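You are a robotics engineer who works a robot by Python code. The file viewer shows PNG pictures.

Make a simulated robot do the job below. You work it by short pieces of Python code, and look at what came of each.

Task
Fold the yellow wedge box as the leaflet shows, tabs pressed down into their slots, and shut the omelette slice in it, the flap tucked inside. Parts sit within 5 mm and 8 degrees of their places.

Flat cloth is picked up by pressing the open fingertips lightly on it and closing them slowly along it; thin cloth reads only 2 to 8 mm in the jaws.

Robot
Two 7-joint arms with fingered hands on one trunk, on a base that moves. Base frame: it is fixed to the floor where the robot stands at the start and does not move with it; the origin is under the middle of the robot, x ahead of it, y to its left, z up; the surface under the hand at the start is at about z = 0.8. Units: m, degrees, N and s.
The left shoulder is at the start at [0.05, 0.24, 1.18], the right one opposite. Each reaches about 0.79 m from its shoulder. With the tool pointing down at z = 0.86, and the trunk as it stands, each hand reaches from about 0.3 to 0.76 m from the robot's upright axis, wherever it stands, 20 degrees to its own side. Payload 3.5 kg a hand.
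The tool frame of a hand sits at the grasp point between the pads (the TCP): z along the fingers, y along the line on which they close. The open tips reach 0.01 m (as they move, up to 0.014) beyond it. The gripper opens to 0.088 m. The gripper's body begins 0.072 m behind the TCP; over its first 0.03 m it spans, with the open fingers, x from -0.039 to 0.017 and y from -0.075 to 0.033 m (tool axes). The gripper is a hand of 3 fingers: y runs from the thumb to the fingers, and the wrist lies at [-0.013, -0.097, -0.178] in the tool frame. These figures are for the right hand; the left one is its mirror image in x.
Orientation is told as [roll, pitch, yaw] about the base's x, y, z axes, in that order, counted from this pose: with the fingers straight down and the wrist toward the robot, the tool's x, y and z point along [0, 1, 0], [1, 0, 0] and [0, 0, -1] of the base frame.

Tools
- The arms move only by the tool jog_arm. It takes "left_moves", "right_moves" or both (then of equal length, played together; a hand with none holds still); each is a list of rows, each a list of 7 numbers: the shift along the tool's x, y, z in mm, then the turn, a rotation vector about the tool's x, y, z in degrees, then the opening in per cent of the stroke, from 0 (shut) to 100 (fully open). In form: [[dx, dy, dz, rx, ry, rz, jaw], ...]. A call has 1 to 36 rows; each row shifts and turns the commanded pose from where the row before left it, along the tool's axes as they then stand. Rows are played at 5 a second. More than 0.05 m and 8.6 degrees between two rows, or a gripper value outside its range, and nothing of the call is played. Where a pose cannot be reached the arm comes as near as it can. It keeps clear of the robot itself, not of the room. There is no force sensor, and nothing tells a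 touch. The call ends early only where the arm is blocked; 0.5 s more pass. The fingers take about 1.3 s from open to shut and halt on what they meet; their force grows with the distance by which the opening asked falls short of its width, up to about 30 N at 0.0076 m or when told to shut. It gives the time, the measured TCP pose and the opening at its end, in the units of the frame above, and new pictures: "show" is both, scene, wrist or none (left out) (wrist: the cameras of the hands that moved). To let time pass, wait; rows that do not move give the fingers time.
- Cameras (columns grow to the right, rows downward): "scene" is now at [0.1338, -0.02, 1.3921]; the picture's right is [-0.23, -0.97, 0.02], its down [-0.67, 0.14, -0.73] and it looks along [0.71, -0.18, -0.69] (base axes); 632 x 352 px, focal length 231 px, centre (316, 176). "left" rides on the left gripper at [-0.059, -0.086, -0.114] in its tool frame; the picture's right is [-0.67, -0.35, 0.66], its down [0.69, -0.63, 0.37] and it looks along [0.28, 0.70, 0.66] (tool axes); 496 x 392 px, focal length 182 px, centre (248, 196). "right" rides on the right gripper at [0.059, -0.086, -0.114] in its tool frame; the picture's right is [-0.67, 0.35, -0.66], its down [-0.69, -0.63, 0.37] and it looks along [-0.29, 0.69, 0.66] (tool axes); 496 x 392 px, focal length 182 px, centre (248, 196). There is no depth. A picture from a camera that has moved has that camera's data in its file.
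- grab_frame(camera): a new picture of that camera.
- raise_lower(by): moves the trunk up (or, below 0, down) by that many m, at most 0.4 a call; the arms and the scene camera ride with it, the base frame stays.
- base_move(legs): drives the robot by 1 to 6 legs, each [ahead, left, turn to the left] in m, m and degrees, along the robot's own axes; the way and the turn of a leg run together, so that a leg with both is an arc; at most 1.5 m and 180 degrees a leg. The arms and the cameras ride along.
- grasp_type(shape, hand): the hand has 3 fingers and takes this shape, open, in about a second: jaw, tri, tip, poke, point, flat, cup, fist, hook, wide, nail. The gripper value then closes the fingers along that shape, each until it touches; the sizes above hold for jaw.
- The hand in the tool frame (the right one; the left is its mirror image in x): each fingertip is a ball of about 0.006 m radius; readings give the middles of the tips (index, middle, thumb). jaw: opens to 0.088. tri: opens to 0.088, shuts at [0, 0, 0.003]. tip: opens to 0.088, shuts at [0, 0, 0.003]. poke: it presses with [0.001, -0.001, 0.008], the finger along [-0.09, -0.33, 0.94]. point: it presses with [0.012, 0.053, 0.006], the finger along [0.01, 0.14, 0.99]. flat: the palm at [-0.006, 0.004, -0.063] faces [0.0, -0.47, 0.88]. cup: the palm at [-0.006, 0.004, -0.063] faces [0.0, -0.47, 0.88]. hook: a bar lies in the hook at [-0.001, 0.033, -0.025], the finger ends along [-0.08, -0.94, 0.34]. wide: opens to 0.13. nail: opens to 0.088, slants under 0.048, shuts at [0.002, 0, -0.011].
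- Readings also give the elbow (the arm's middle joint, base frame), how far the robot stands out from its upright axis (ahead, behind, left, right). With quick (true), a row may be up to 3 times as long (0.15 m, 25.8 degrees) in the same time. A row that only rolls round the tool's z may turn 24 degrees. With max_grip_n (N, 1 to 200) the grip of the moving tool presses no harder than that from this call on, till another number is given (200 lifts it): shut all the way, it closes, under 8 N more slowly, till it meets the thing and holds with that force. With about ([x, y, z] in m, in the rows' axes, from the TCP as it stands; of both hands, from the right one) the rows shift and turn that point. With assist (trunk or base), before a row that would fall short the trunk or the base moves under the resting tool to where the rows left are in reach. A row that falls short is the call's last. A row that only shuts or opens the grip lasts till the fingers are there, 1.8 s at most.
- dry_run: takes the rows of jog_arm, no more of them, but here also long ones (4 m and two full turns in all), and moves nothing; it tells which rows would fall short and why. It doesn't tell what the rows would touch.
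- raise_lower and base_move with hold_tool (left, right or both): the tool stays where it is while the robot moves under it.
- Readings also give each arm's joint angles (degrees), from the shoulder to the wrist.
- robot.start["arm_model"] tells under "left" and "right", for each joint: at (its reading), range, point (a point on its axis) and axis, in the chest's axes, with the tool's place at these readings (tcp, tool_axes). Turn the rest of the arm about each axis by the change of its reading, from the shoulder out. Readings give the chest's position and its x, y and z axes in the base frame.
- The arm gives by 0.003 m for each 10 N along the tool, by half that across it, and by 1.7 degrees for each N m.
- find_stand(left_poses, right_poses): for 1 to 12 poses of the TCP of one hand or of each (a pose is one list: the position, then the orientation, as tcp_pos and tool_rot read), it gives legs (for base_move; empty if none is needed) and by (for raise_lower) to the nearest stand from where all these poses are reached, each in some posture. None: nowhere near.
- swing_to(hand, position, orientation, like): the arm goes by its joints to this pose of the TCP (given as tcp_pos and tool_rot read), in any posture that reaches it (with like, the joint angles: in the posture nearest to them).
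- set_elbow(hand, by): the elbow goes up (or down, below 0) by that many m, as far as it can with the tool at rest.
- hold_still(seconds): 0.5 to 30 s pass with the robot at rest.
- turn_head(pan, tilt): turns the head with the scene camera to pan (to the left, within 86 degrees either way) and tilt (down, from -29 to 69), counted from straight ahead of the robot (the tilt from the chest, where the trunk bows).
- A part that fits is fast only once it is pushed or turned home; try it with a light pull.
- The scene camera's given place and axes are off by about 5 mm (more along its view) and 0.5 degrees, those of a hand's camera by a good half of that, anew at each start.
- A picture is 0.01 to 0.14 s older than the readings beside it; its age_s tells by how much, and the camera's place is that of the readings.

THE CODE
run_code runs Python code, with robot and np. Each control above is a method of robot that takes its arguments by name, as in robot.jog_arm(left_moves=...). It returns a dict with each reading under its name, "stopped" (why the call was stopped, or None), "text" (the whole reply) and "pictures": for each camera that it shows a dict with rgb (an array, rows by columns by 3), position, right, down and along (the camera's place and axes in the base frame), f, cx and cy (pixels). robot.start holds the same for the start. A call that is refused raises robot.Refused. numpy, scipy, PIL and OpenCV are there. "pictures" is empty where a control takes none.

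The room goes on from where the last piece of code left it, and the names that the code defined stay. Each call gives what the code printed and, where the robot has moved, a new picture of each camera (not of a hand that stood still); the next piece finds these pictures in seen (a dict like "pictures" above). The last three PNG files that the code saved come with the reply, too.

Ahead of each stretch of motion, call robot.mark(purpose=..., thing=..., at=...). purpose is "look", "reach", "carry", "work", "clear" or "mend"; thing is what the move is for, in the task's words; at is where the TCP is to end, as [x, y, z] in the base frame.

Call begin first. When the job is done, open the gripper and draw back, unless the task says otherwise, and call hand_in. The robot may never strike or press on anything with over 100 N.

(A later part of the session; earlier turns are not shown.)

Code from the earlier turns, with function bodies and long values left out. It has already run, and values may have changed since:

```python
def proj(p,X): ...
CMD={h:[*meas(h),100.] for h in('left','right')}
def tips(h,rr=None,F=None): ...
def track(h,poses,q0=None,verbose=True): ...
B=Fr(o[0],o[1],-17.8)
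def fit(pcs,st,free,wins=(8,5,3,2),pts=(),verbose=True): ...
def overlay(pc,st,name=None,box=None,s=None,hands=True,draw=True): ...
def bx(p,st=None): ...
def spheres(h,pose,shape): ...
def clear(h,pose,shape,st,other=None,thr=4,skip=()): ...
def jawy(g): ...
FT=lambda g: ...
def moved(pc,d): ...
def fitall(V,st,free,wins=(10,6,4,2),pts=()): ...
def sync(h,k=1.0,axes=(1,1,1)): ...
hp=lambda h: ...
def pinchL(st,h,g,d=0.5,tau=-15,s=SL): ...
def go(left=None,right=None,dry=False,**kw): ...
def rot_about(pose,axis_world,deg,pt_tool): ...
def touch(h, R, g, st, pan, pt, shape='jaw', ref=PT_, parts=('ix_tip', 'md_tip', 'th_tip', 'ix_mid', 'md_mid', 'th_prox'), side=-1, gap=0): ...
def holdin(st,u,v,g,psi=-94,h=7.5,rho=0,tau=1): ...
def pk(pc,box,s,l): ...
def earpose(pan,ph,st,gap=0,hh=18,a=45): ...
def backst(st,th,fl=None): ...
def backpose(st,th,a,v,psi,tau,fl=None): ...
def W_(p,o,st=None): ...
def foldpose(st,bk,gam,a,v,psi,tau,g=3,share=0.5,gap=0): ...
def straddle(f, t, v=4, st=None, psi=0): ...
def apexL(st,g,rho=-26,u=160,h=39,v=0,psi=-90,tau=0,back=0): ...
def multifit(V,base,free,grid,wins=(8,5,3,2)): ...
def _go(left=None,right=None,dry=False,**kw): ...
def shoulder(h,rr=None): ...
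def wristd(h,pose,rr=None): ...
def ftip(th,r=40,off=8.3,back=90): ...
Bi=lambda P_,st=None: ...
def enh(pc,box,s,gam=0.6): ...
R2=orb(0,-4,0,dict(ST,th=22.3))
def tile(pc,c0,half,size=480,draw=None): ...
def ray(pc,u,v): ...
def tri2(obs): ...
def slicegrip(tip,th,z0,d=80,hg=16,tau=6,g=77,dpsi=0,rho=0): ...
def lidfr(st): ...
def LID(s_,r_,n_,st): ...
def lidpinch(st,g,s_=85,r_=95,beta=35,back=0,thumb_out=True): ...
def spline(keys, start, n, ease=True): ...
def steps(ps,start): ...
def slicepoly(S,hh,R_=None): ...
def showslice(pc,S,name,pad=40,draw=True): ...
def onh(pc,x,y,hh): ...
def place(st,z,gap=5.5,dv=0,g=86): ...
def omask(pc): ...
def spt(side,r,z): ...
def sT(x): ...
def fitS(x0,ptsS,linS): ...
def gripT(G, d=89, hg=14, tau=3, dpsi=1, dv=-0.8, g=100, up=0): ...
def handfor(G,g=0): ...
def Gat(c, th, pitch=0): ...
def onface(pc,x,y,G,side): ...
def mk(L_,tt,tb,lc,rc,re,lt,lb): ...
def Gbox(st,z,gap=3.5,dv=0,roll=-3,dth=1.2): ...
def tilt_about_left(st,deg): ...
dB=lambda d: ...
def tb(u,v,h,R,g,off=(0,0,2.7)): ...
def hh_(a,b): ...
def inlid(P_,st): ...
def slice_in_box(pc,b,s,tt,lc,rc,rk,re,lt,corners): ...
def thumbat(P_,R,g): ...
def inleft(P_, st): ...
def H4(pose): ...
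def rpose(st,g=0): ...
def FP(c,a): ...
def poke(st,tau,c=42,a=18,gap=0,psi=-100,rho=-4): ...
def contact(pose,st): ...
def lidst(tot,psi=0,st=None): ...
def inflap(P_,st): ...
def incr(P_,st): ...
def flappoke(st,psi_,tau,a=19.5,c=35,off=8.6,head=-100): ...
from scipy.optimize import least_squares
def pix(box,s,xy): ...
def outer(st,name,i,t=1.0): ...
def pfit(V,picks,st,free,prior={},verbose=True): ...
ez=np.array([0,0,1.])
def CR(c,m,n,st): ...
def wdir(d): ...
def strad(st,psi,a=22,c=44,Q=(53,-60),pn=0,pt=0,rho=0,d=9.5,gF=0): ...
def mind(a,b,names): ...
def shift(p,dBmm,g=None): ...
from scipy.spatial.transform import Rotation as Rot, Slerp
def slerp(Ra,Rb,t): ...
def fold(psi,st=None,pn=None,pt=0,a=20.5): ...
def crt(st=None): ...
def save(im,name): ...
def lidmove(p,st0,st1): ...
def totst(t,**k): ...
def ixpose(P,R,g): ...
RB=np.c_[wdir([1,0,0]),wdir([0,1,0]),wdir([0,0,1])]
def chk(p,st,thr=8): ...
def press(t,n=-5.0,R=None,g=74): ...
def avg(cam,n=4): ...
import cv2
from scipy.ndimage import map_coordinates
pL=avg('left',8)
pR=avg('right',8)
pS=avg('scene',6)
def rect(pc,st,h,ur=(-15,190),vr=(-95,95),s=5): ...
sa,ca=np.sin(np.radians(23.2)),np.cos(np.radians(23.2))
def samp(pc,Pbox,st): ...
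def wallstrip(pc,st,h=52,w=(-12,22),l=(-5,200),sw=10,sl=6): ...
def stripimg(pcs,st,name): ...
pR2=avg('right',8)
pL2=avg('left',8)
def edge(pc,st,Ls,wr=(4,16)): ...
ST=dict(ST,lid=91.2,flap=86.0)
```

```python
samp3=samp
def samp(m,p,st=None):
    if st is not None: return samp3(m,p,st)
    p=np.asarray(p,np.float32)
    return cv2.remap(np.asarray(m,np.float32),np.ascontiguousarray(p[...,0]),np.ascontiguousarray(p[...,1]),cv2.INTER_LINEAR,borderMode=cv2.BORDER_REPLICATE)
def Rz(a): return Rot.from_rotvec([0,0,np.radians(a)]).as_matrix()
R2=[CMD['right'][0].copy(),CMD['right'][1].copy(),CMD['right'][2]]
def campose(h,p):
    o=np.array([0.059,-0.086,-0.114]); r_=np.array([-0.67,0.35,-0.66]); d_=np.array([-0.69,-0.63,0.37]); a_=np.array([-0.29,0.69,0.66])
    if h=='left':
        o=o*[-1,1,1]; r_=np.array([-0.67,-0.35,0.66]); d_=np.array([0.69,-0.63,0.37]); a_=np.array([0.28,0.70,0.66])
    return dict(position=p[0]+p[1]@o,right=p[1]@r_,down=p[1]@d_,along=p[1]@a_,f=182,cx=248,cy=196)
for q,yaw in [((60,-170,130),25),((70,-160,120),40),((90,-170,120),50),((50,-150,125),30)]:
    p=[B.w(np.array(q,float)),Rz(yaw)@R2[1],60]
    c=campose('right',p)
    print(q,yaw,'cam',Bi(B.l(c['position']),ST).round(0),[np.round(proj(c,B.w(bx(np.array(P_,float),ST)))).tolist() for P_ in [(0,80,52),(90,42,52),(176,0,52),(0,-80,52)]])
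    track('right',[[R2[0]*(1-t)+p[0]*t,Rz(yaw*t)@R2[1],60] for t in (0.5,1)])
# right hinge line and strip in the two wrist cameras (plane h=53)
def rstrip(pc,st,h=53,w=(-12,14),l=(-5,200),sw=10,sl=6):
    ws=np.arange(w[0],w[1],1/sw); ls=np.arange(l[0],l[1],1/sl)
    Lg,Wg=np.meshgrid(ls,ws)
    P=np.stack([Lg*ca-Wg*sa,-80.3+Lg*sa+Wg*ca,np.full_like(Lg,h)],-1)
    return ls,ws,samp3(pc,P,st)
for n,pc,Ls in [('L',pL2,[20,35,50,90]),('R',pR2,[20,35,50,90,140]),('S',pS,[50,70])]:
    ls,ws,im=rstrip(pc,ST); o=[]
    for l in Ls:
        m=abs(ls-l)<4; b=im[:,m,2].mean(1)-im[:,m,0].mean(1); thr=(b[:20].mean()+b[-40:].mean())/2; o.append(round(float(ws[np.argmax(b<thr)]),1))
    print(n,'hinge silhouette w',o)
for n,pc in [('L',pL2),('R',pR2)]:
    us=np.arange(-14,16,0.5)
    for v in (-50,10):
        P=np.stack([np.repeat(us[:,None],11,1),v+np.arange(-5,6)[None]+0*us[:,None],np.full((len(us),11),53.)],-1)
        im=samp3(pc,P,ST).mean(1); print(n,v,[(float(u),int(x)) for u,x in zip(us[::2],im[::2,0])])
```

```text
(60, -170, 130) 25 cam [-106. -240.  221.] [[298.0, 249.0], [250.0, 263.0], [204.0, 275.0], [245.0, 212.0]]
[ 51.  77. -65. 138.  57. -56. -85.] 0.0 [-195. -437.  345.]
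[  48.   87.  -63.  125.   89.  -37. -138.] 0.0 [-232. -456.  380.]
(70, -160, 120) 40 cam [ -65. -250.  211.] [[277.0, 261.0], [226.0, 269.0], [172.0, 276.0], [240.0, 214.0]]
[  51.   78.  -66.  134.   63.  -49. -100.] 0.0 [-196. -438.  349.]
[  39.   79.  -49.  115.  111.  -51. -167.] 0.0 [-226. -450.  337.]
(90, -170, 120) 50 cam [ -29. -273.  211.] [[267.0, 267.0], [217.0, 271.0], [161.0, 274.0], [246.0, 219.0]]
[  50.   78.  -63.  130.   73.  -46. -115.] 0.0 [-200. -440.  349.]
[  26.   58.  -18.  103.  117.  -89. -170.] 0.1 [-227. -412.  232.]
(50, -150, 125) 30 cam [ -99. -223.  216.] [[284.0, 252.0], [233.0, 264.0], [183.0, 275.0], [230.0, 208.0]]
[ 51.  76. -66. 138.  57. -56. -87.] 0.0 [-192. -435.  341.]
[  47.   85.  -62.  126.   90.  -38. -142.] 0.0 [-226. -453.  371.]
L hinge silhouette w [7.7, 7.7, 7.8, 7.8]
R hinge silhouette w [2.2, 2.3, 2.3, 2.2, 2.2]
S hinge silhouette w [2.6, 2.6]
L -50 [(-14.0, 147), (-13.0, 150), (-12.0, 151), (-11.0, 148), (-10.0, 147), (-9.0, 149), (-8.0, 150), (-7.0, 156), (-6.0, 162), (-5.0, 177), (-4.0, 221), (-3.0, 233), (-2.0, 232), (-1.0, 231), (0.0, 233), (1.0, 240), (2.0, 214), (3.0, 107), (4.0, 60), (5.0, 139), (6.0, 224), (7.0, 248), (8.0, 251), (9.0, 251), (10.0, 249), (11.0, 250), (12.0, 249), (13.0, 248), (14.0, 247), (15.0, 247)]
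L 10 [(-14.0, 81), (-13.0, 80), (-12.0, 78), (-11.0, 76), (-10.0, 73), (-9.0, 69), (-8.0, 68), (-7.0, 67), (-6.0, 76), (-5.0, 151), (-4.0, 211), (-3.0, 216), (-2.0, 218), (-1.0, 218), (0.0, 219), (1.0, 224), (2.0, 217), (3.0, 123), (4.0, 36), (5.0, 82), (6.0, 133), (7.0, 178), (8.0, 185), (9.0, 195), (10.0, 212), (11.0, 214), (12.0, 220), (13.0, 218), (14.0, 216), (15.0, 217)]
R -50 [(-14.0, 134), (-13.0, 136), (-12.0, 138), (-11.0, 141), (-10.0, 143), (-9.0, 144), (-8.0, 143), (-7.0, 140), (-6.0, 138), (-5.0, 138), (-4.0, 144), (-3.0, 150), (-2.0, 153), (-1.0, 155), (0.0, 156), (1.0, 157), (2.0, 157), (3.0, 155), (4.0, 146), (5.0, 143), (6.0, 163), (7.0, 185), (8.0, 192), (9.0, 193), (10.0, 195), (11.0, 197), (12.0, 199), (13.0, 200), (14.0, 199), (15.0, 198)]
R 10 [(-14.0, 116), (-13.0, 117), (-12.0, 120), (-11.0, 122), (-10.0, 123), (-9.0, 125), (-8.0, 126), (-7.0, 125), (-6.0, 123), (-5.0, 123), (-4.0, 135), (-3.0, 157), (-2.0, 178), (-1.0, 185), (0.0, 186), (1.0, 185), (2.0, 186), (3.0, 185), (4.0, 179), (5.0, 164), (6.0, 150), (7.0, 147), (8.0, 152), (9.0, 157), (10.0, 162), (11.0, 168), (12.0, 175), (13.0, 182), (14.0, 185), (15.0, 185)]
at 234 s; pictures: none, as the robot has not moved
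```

```python
def occl(h,pose,P_,other=None):
    c=campose(h,pose); out=[]
    S=[spheres(h,pose,'jaw')]+([spheres('left' if h=='right' else 'right',other,'jaw')] if other else [])
    o=B.l(c['position'])
    for P in P_:
        q=bx(np.array(P,float),ST); d=q-o; L=np.linalg.norm(d); d/=L; best=(99,'')
        for k,(pa,ra,na) in enumerate(S):
            t=(pa-o)@d; dist=np.linalg.norm(pa-o-t[:,None]*d,axis=1)-np.array(ra)
            ok=(t>35)&(t<L-12)&np.array([not(k==0 and n in('cam','arm')) for n in na])
            if ok.any():
                j=np.where(ok)[0][dist[ok].argmin()]
                if dist[j]<best[0]: best=(round(float(dist[j])),('o:' if k else '')+str(na[j]))
        out.append(best)
    return out
nR=np.array([sa,-ca,0]); tR=np.array([ca,sa,0])
def hingepose(z,w=3.5,g=74,ut=3.5,tilt=0.0,dy=0.0):
    # thumb on the strip (u=ut), fingers w mm inside the right wall's floor line; y along the wall's outward normal
    Wd=2*jawy(74); dth=73.8-w-Wd
    vt=-(dth-ut*sa)/ca
    Pt=np.array([ut,vt,z]); 
    y=nR*np.cos(np.radians(tilt))+ez*np.sin(np.radians(tilt)); x=tR; zt=np.cross(x,y)
    Rb=np.c_[x,y,zt]; tcp=Pt-Rb@np.array([0,-jawy(g),3])+dy*nR
    o=bx(np.zeros(3),ST); E=np.array([bx(e,ST)-o for e in np.eye(3)]).T
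    return [B.w(o+E@tcp),RB@E@Rb,g]
ph=hingepose(68)
print(B.l(ph[0]),ph[1].round(2),[Bi(B.l(ph[0]+ph[1]@np.array(t)/1000),ST).round(1) for t in [(-5,jawy(74),3),(9,jawy(74),3),(0,-jawy(74),3)]])
pts=[(30,-65,54),(45,-59,54),(20,72,52),(50,59,52),(80,46,52),(110,33,52)]
print('left cam',Bi(B.l(campose('left',ph)['position']),ST).round(0),occl('left',hingepose(60),pts))
for q,yaw in [((25,-150,175),15),((30,-130,185),20),((40,-130,160),30),((20,-115,170),15),((30,-140,200),10),((45,-140,150),40)]:
    p=[B.w(np.array(q,float)),Rz(yaw)@R2[1],50]
    print(q,yaw,Bi(B.l(campose('right',p)['position']),ST).round(0),occl('right',p,pts,hingepose(60)),hh_(hingepose(60),p)[0]); track('right',[[R2[0]*(1-t)+p[0]*t,Rz(yaw*t)@R2[1],60] for t in (1,)])
track('left',[ph])
```

```text
[ 65.18129235 -46.57071903  71.3       ] [[ 0.89  0.46  0.  ]
 [ 0.46 -0.89  0.  ]
 [ 0.    0.   -1.  ]] [array([ 29.4, -63.9,  68. ]), array([ 42.3, -58.4,  68. ]), array([ 3.5,  9.2, 68. ])]
left cam [-69.  29. 185.] [(10, 'ix_mid'), (8, 'ix_tip'), (39, 'flange'), (27, 'th_base'), (18, 'th_base'), (13, 'th_base')]
(25, -150, 175) 15 [-148. -194.  266.] [(9, 'o:ix_mid'), (-2, 'o:ix_tip'), (-6, 'th_base'), (-4, 'o:th_prox'), (0, 'th_prox'), (-7, 'o:ix_prox')] 73.1
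[  52.   92.  -61.  141.   71.  -46. -100.] 0.0 [-239. -458.  405.]
(30, -130, 185) 20 [-128. -184.  276.] [(8, 'o:ix_mid'), (-1, 'o:ix_tip'), (-1, 'th_base'), (-2, 'o:th_base'), (-1, 'o:palm'), (-4, 'o:palm')] 59.0
[  52.   88.  -57.  139.   79.  -49. -108.] 0.0 [-228. -454.  394.]
(40, -130, 160) 30 [-101. -201.  251.] [(9, 'o:ix_mid'), (1, 'o:ix_tip'), (-2, 'th_base'), (2, 'th_prox'), (-3, 'o:ix_prox'), (-5, 'o:md_prox')] 51.6
[  40.   83.  -47.  131.   92.  -50. -133.] 0.0 [-232. -454.  356.]
(20, -115, 170) 15 [-139. -159.  261.] [(8, 'o:ix_mid'), (-3, 'o:ix_tip'), (-1, 'th_base'), (-7, 'o:th_prox'), (6, 'o:palm'), (-8, 'o:palm')] 50.0
[ 41.  79. -47. 142.  71. -62. -93.] 0.1 [-221. -448.  341.]
(30, -140, 200) 10 [-146. -178.  291.] [(8, 'o:ix_mid'), (-2, 'o:ix_tip'), (1, 'th_base'), (-6, 'o:th_prox'), (0, 'o:palm'), (-9, 'o:palm')] 69.1
[ 38.  83. -37. 142.  79. -66. -92.] 0.1 [-234. -455.  355.]
(45, -140, 150) 40 [ -80. -222.  241.] [(9, 'o:ix_mid'), (3, 'o:ix_tip'), (-5, 'o:th_prox'), (1, 'th_prox'), (-7, 'o:ix_prox'), (-4, 'o:md_prox')] 60.8
[  21.   64.  -18.  123.  106.  -78. -149.] 0.0 [-254. -434.  253.]
[ 59.  13. -58.  90.  56. -83.  57.] 0.0 [-85. 301. 210.]
at 234 s; pictures: none, as the robot has not moved
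```

```python
pRr=[B.w(np.array([40,-135,160.])),Rz(25)@R2[1],70]
L4=[CMD['left'][0].copy(),CMD['left'][1].copy(),CMD['left'][2]]
ph=hingepose(67)
N=9; sl=[];sr=[]
ss=lambda t:(lambda u:u*u*(3-2*u)*0.7+0.3*u)(min(max(t,0),1))
for i in range(1,N+1):
    e=ss(i/7); sr.append([R2[0]*(1-e)+pRr[0]*e,Rz(25*e)@R2[1],40+30*e])
    e=ss((i-0.5)/(N-1.5)); ez_=ss((i-3)/(N-3))
    pos=L4[0]*(1-e)+ph[0]*e; pos[2]=L4[0][2]*(1-ez_)+ph[0][2]*ez_
    sl.append([pos,slerp(L4[1],ph[1],e),74])
for a,b in zip(sl,sr): print(B.l(a[0]).round(0),B.l(b[0]).round(0),hh_(a,b),clear('left',a,'jaw',ST,thr=12))
robot.mark(purpose='mend',thing='the lid',at=[float(v) for v in hingepose(60)[0]])
r=go(left=sl,right=sr)
pL3=avg('left',6); pR3=avg('right',6); pS3=avg('scene',4)
print([Bi(t,ST).round(1).tolist() for t in tips('left')])
overlay(pL3,ST,'/tmp/oL.png',box=(150,110,400,370),s=4); overlay(pR3,ST,'/tmp/oR.png')
```

```text
[66. 22. 99.] [  9. -56. 137.] (np.float64(56.7), 'ix_prox', 'th_tip') {}
[66. 15. 99.] [ 14. -68. 141.] (np.float64(58.6), 'ix_prox', 'th_tip') {}
[66.  4. 99.] [ 20. -84. 145.] (np.float64(60.9), 'ix_prox', 'md_tip') {}
[66. -8. 96.] [  26. -100.  150.] (np.float64(61.6), 'ix_prox', 'md_tip') {}
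[ 65. -21.  91.] [  32. -116.  154.] (np.float64(62.2), 'ix_prox', 'md_tip') {}
[ 65. -32.  85.] [  37. -128.  158.] (np.float64(62.2), 'ix_prox', 'md_tip') {}
[ 65. -41.  78.] [  40. -135.  160.] (np.float64(60.7), 'ix_prox', 'md_tip') {}
[ 65. -47.  73.] [  40. -135.  160.] (np.float64(56.8), 'palm', 'md_tip') {'ix_tip:lid': 11.8, 'ix_tip:wr': 11.9, 'md_tip:lid': 11.3, 'md_tip:wr': 11.4, 'th_tip:inner': 11.8, 'th_tip:strip': 11.8}
[ 65. -47.  70.] [  40. -135.  160.] (np.float64(56.3), 'palm', 'md_tip') {'ix_tip:lid': 8.9, 'ix_tip:wr': 9.0, 'md_tip:lid': 8.4, 'md_tip:wr': 8.5, 'th_tip:back': 9.5, 'th_tip:inner': 8.8, 'th_tip:strip': 8.8}
t 237.0 stopped None
left tcp [ 63.  -44.2  69.8] err [-2.2  2.4 -0.5] rot err [-0.9  0.3  0.1] open 0.064 q [60.3, 14.8, -60.4, 91.8, 57.0, -80.4, 59.1]
   tips [[87.4, -75.3, 66.6], [96.0, -64.9, 67.2], [34.4, -17.1, 67.2]] tool [[-0.0049, 0.0392, 0.0035], [0.0085, 0.038, 0.0027], [-0.0007, -0.0394, 0.0023]]
right tcp [  43.5 -135.   158.2] err [ 3.5 -0.  -1.8] rot err [0.3 0.2 0.1] open 0.06 q [56.8, 88.0, -67.9, 133.2, 81.6, -39.7, -122.3]
   tips [[31.3, -131.6, 123.5], [25.8, -119.3, 129.3], [63.1, -139.3, 189.1]] tool [[0.005, 0.0365, 0.003], [-0.0097, 0.036, 0.0029], [0.0, -0.0367, 0.0037]]
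[[28.6, -61.3, 66.3], [40.4, -54.9, 66.9], [1.3, 12.5, 66.9]]
/tmp/oL.png (150, 110, 400, 370) 4
/tmp/oR.png (161, 138, 307, 282) 6
at 237 s; pictures: scene, right, left, oL.png, oR.png
```

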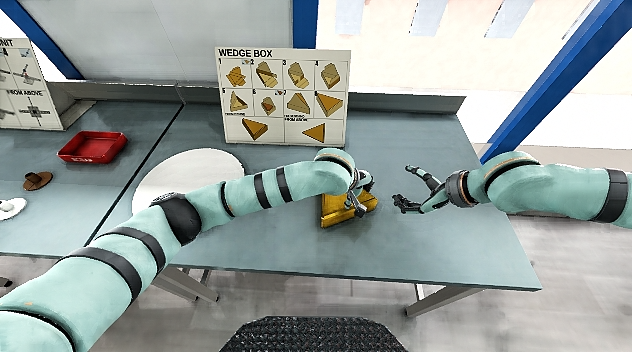

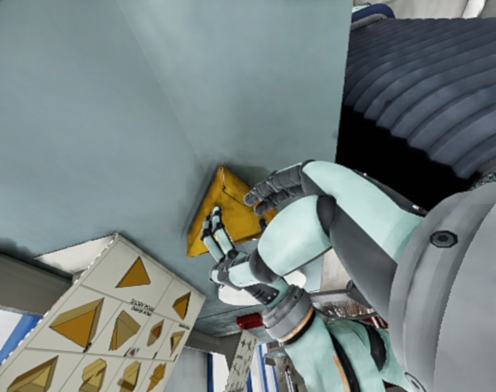

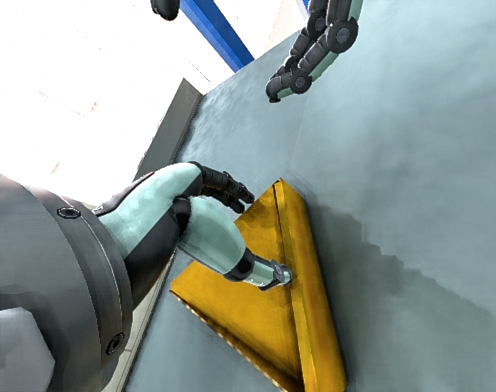

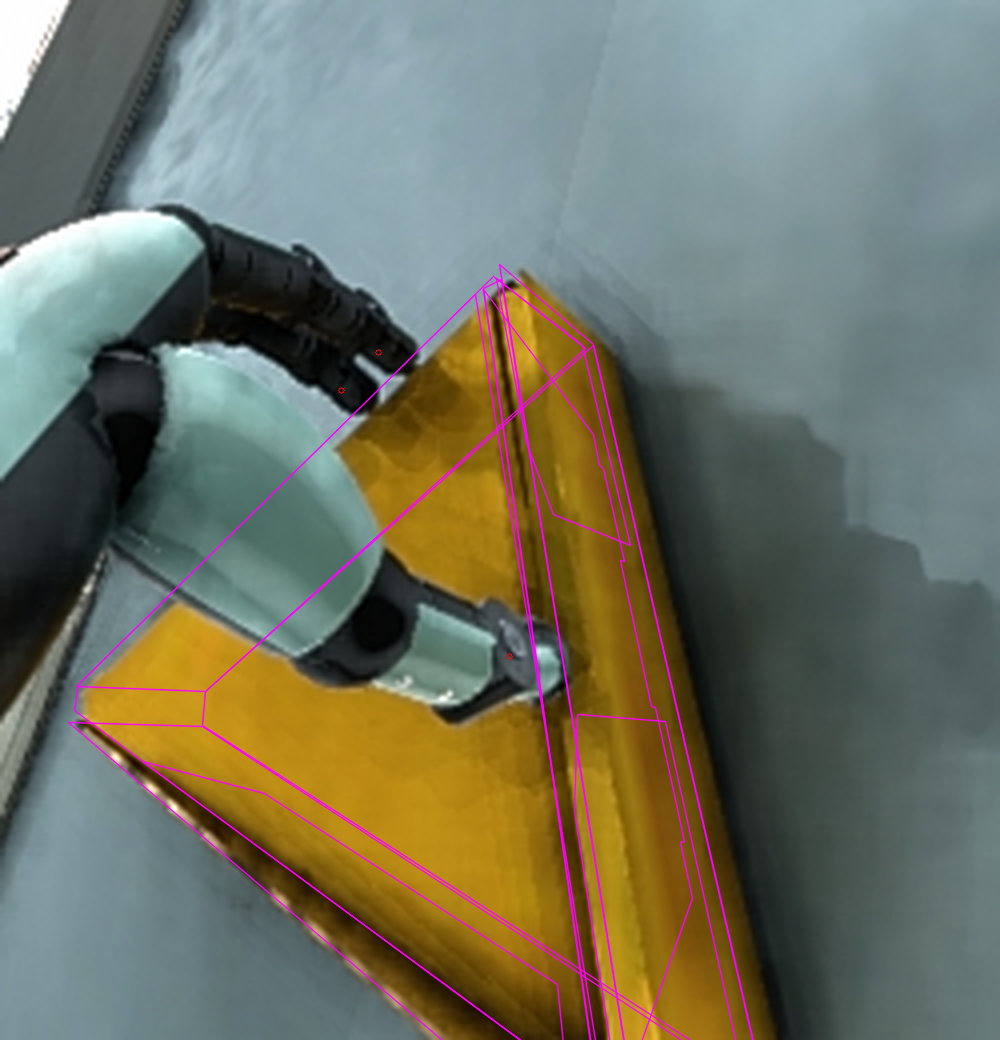

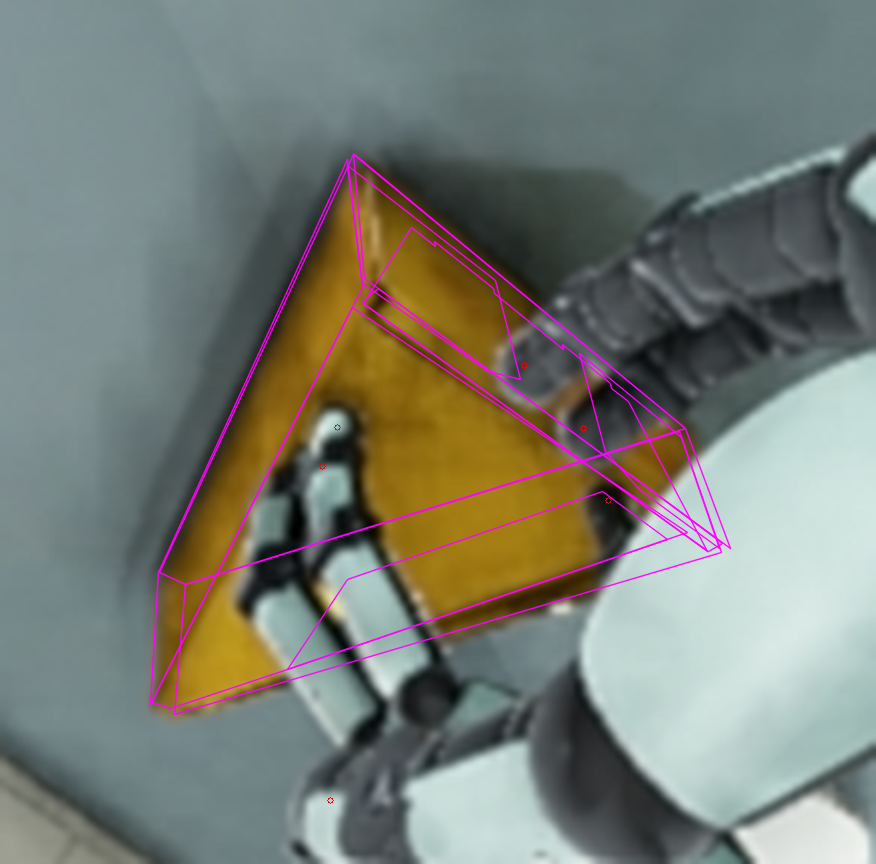

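```python
stripimg([pL3,pL2,pR3],ST,'/tmp/ws.png')
def band(pc,st,Ls=(45,60,75,90,105,120,135,150)):
    ls,ws,im=wallstrip(pc,st,w=(-14,22)); out=[]
    for l in Ls:
        m=abs(ls-l)<5; q=im[:,m].mean(1); b=q[:,2]-q[:,0]; thr=(b[:15].mean()+0)/2 if False else (b[:15].mean()-15)/2
        w0=ws[np.argmax(b<thr)]
        p=q[:,0]; k=(ws>w0+3); pp=p[k]; w=ws[k]; i0=pp[:100].argmin(); lo=pp[i0]; hi=pp[min(i0+55,len(pp)-1)]
        j=i0+np.argmax(pp[i0:]>(lo+hi)/2)
        out.append((l,round(float(w0),1),round(float(w[j]),1),round(float(w[j]-w0),1)))
    return out
print(band(pL3,ST)); cb=Bi(B.l(pL3['position']),ST); print(cb,(73.8-(cb[0]*sa+cb[1]*ca))/(cb[2]-52))
```

```text
[(45, -2.8, 7.2, 10.0), (60, -2.7, 6.9, 9.6), (75, -2.7, 6.7, 9.4), (90, -2.2, 6.1, 8.3), (105, -2.6, 5.6, 8.2), (120, -2.5, 5.3, 7.8), (135, -2.5, 4.1, 6.6), (150, -1.9, 3.2, 5.1)]
[-70.33530604  33.01838066 183.7       ] 0.5403163573792522
at 237 s; pictures: ws.png
```

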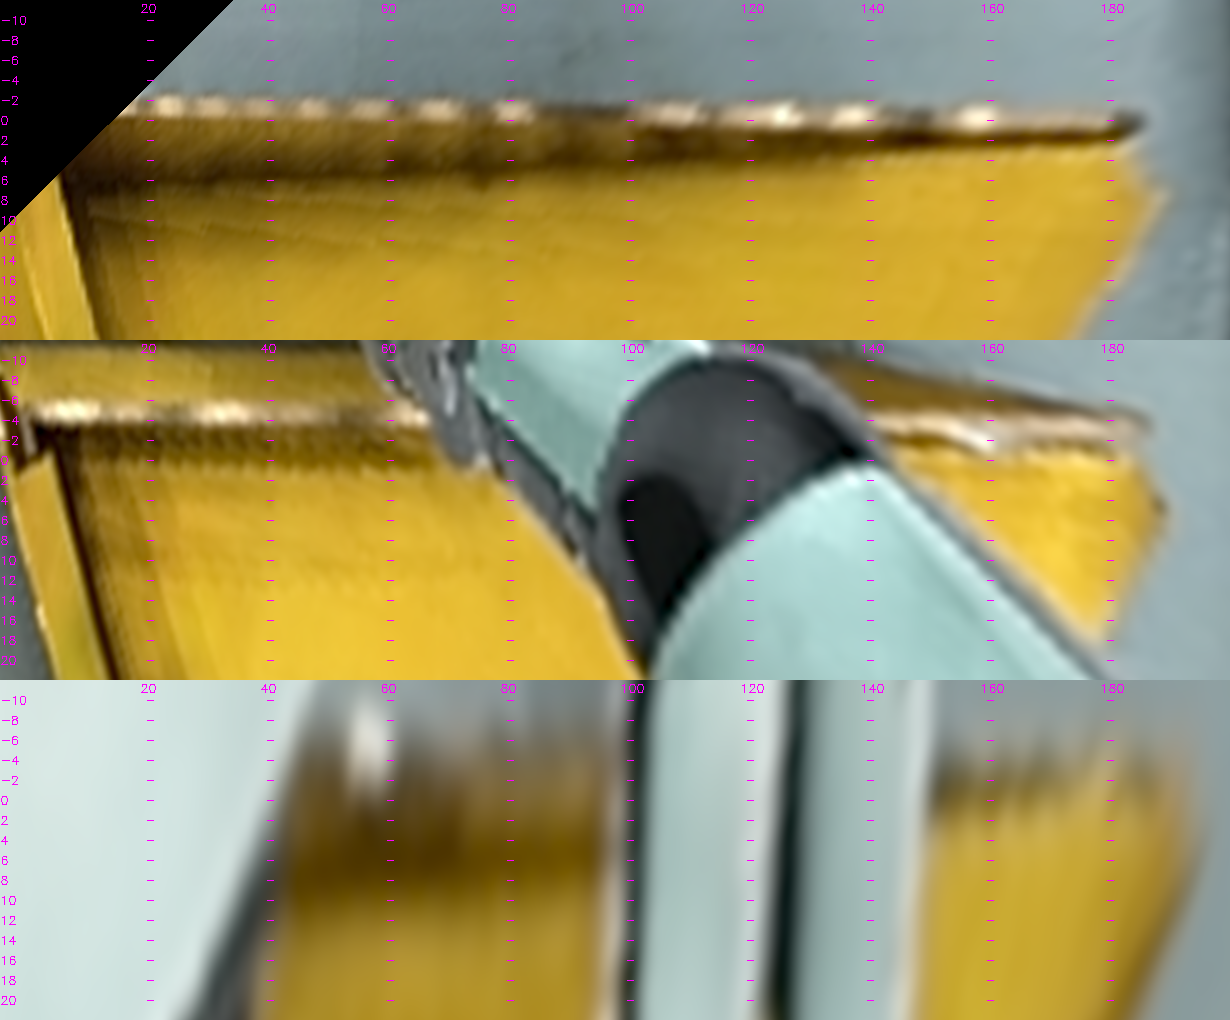

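```python
seq=[hingepose(z,w=3.2,ut=3.8,tilt=-0.4) for z in (63.5,60,57,55)]
seq+=[hingepose(55,w=3.2,ut=3.8,tilt=-0.4,g=78.8),hingepose(55,w=3.2,ut=3.8,tilt=-0.4,g=78.8)]
r=go(left=seq)
def look2():
    global pL3,pR3
    pL3=avg('left',6); pR3=avg('right',6)
    T=[Bi(t,ST) for t in tips('left')]
    print([t.round(1).tolist() for t in T],'w',[round(73.8-(t[0]*sa-t[1]*ca),1) for t in T[:2]])
    print(band(pL3,ST))
pLa=pL3; pRa=pR3
look2()
stripimg([pLa,pL3,pR3],ST,'/tmp/ws.png')
overlay(pL3,ST,'/tmp/oL.png',box=(150,110,400,390),s=4); overlay(pR3,ST,'/tmp/oR.png',box=(161,138,307,282),s=6)
```

```text
t 238.6 stopped None
left tcp [ 64.4 -48.9  63.2] err [-2.7 -0.8  5.2] rot err [-0.8 -0.1  0.3] open 0.0713 q [60.2, 13.8, -60.7, 89.8, 56.1, -79.2, 58.3]
   tips [[89.7, -79.8, 60.2], [99.1, -69.6, 60.6], [36.1, -19.2, 61.1]] tool [[-0.0043, 0.0397, 0.0032], [0.0095, 0.0393, 0.0027], [0.0014, -0.041, 0.0019]]
right tcp [  42.6 -134.5  158.9] err [ 2.6  0.5 -1.1] rot err [0.3 0.2 0.2] open 0.06 q [56.8, 87.9, -67.9, 133.1, 81.8, -39.7, -122.5]
   tips [[30.3, -131.0, 124.2], [24.8, -118.7, 130.0], [62.2, -138.8, 189.8]] tool [[0.005, 0.0365, 0.003], [-0.0097, 0.036, 0.0029], [0.0, -0.0367, 0.0037]]
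[[29.0, -66.4, 59.9], [41.5, -60.5, 60.3], [2.0, 9.9, 60.8]] w [np.float64(1.4), np.float64(1.9)]
[(45, -2.7, 6.3, 9.0), (60, -2.8, 6.0, 8.8), (75, -2.9, 5.7, 8.6), (90, -3.3, 5.5, 8.8), (105, -3.0, 5.3, 8.3), (120, -2.6, 4.8, 7.4), (135, -2.5, 4.5, 7.0), (150, -2.7, 4.2, 6.9)]
/tmp/oL.png (150, 110, 400, 390) 4
/tmp/oR.png (161, 138, 307, 282) 6
at 239 s; pictures: scene, left, ws.png, oL.png, oR.png
```

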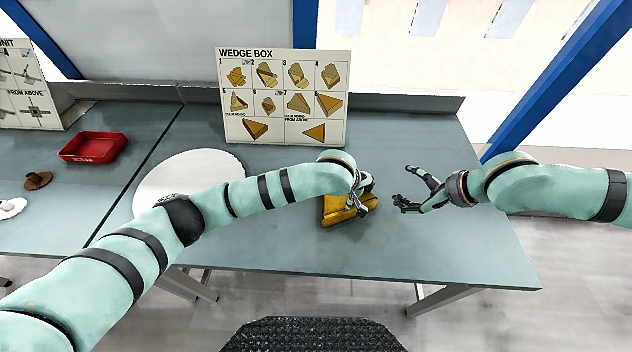

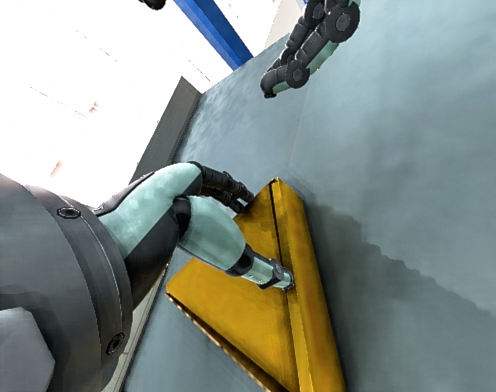

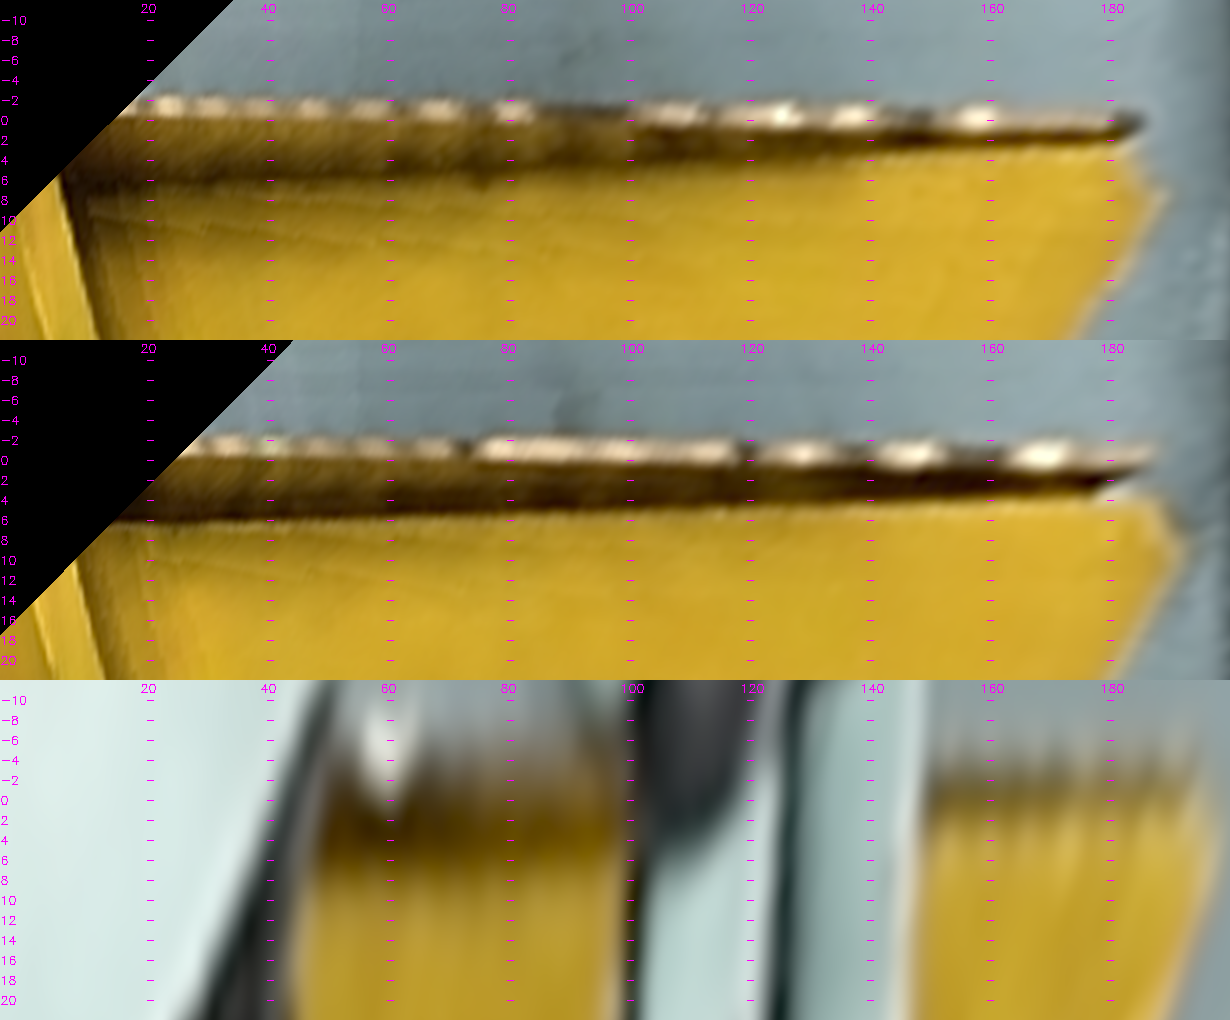

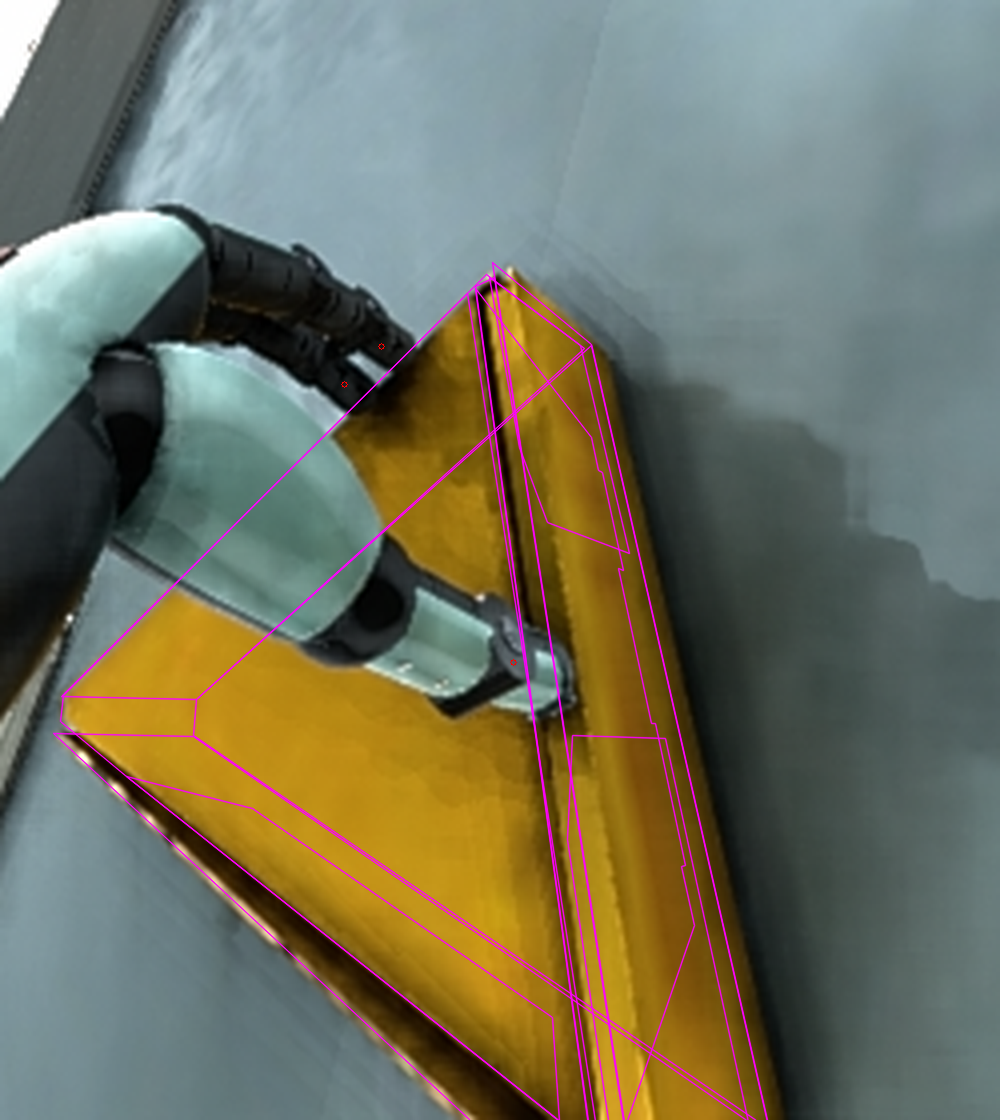

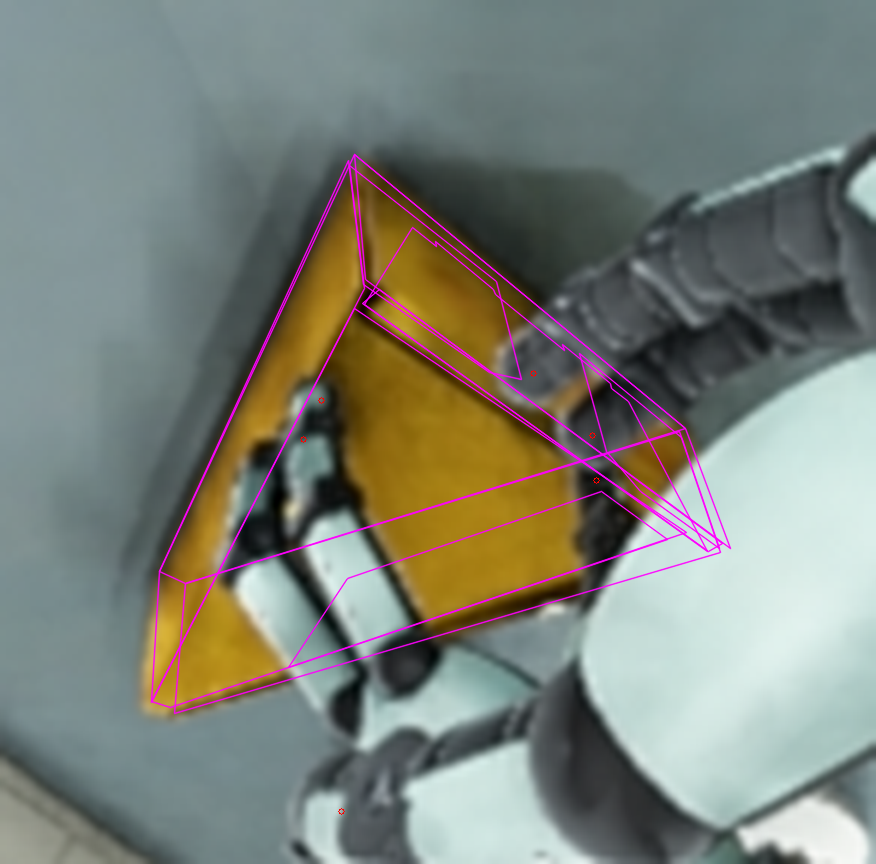

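```python
def slope(pc,st=None,lr=(30,165),verbose=True):
    st=ST if st is None else st
    ls,ws,im=wallstrip(pc,st,w=(-10,16),sl=1); A=[];E=[];Lq=[]
    from scipy.ndimage import gaussian_filter
    g=gaussian_filter(im,(3,2.5,0))
    for j,l in enumerate(ls):
        if not lr[0]<=l<=lr[1]: continue
        R_=g[:,j,0]; Bc=g[:,j,2]; d=np.gradient(R_)
        db=np.gradient(Bc); i0=db[:140].argmin()          # wall top's inner edge: blue falls
        i1=i0+10+d[i0+10:i0+120].argmax()                  # lid's edge: red rises
        A.append(ws[i0]);E.append(ws[i1]);Lq.append(l)
    A,E,Lq=map(np.array,(A,E,Lq))
    def rob(y):
        return least_squares(lambda p:p[0]+p[1]*(Lq-185)-y,[y.mean(),0],loss='soft_l1',f_scale=0.3).x
    a,e=rob(A),rob(E); cb=Bi(B.l(pc['position']),st); k=(73.8-(cb[0]*sa+cb[1]*ca))/(cb[2]-52)
    dl=np.degrees(-(e[1]-a[1])/k/0.724)
    if verbose: print('wall',a.round(4),'lid',e.round(4),'k',round(k,2),'gap at apex',round(e[0]-a[0],1),'delta deg',round(dl,2))
    return dl
slope(pLa); slope(pL3); pLb=pL3
seq=[hingepose(55,w=3.2,ut=3.8,tilt=-0.4,g=74)]*2
r=go(left=seq)
look2(); slope(pL3)
stripimg([pLa,pLb,pL3],ST,'/tmp/ws.png')
overlay(pL3,ST,'/tmp/oL.png',box=(150,110,400,390),s=4); overlay(pR3,ST,'/tmp/oR.png',box=(161,138,307,282),s=6)
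```

```text
wall [1.0367 0.0091] lid [ 2.1883 -0.032 ] k 0.54 gap at apex 1.2 delta deg 6.03
wall [0.5793 0.0068] lid [ 3.5945 -0.0176] k 0.6 gap at apex 3.0 delta deg 3.24
t 239.5 stopped None
left tcp [ 64.  -48.5  64. ] err [-1.5 -1.8  6. ] rot err [-0.8  0.2  0.3] open 0.0536 q [60.3, 13.9, -60.7, 90.0, 56.6, -79.6, 58.4]
   tips [[84.7, -75.4, 60.4], [96.4, -67.3, 61.8], [45.5, -30.2, 62.3]] tool [[-0.0047, 0.0336, 0.0037], [0.0092, 0.0363, 0.0021], [0.0001, -0.026, 0.0017]]
right tcp [  43.1 -135.2  157.7] err [ 3.1 -0.2 -2.3] rot err [0.3 0.2 0.2] open 0.06 q [56.8, 87.9, -67.9, 132.9, 81.9, -39.7, -122.7]
   tips [[30.9, -131.8, 123.0], [25.4, -119.5, 128.8], [62.8, -139.6, 188.6]] tool [[0.005, 0.0365, 0.003], [-0.0097, 0.036, 0.0029], [0.0, -0.0367, 0.0037]]
[[26.0, -60.4, 60.1], [39.8, -57.3, 61.5], [6.7, -3.8, 62.0]] w [np.float64(8.0), np.float64(5.4)]
[(45, 10.3, 19.1, 8.8), (60, 9.3, 18.2, 8.9), (75, 8.7, 17.3, 8.6), (90, 7.9, 16.1, 8.2), (105, 7.1, 15.4, 8.3), (120, 6.8, 13.7, 6.9), (135, 5.8, 12.4, 6.6), (150, 5.3, 10.7, 5.4)]
wall [ 2.1975 -0.0056] lid [ 8.2381 -0.0153] k 0.6 gap at apex 6.0 delta deg 1.28
/tmp/oL.png (150, 110, 400, 390) 4
/tmp/oR.png (161, 138, 307, 282) 6
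at 240 s; pictures: scene, left, ws.png, oL.png, oR.png
```

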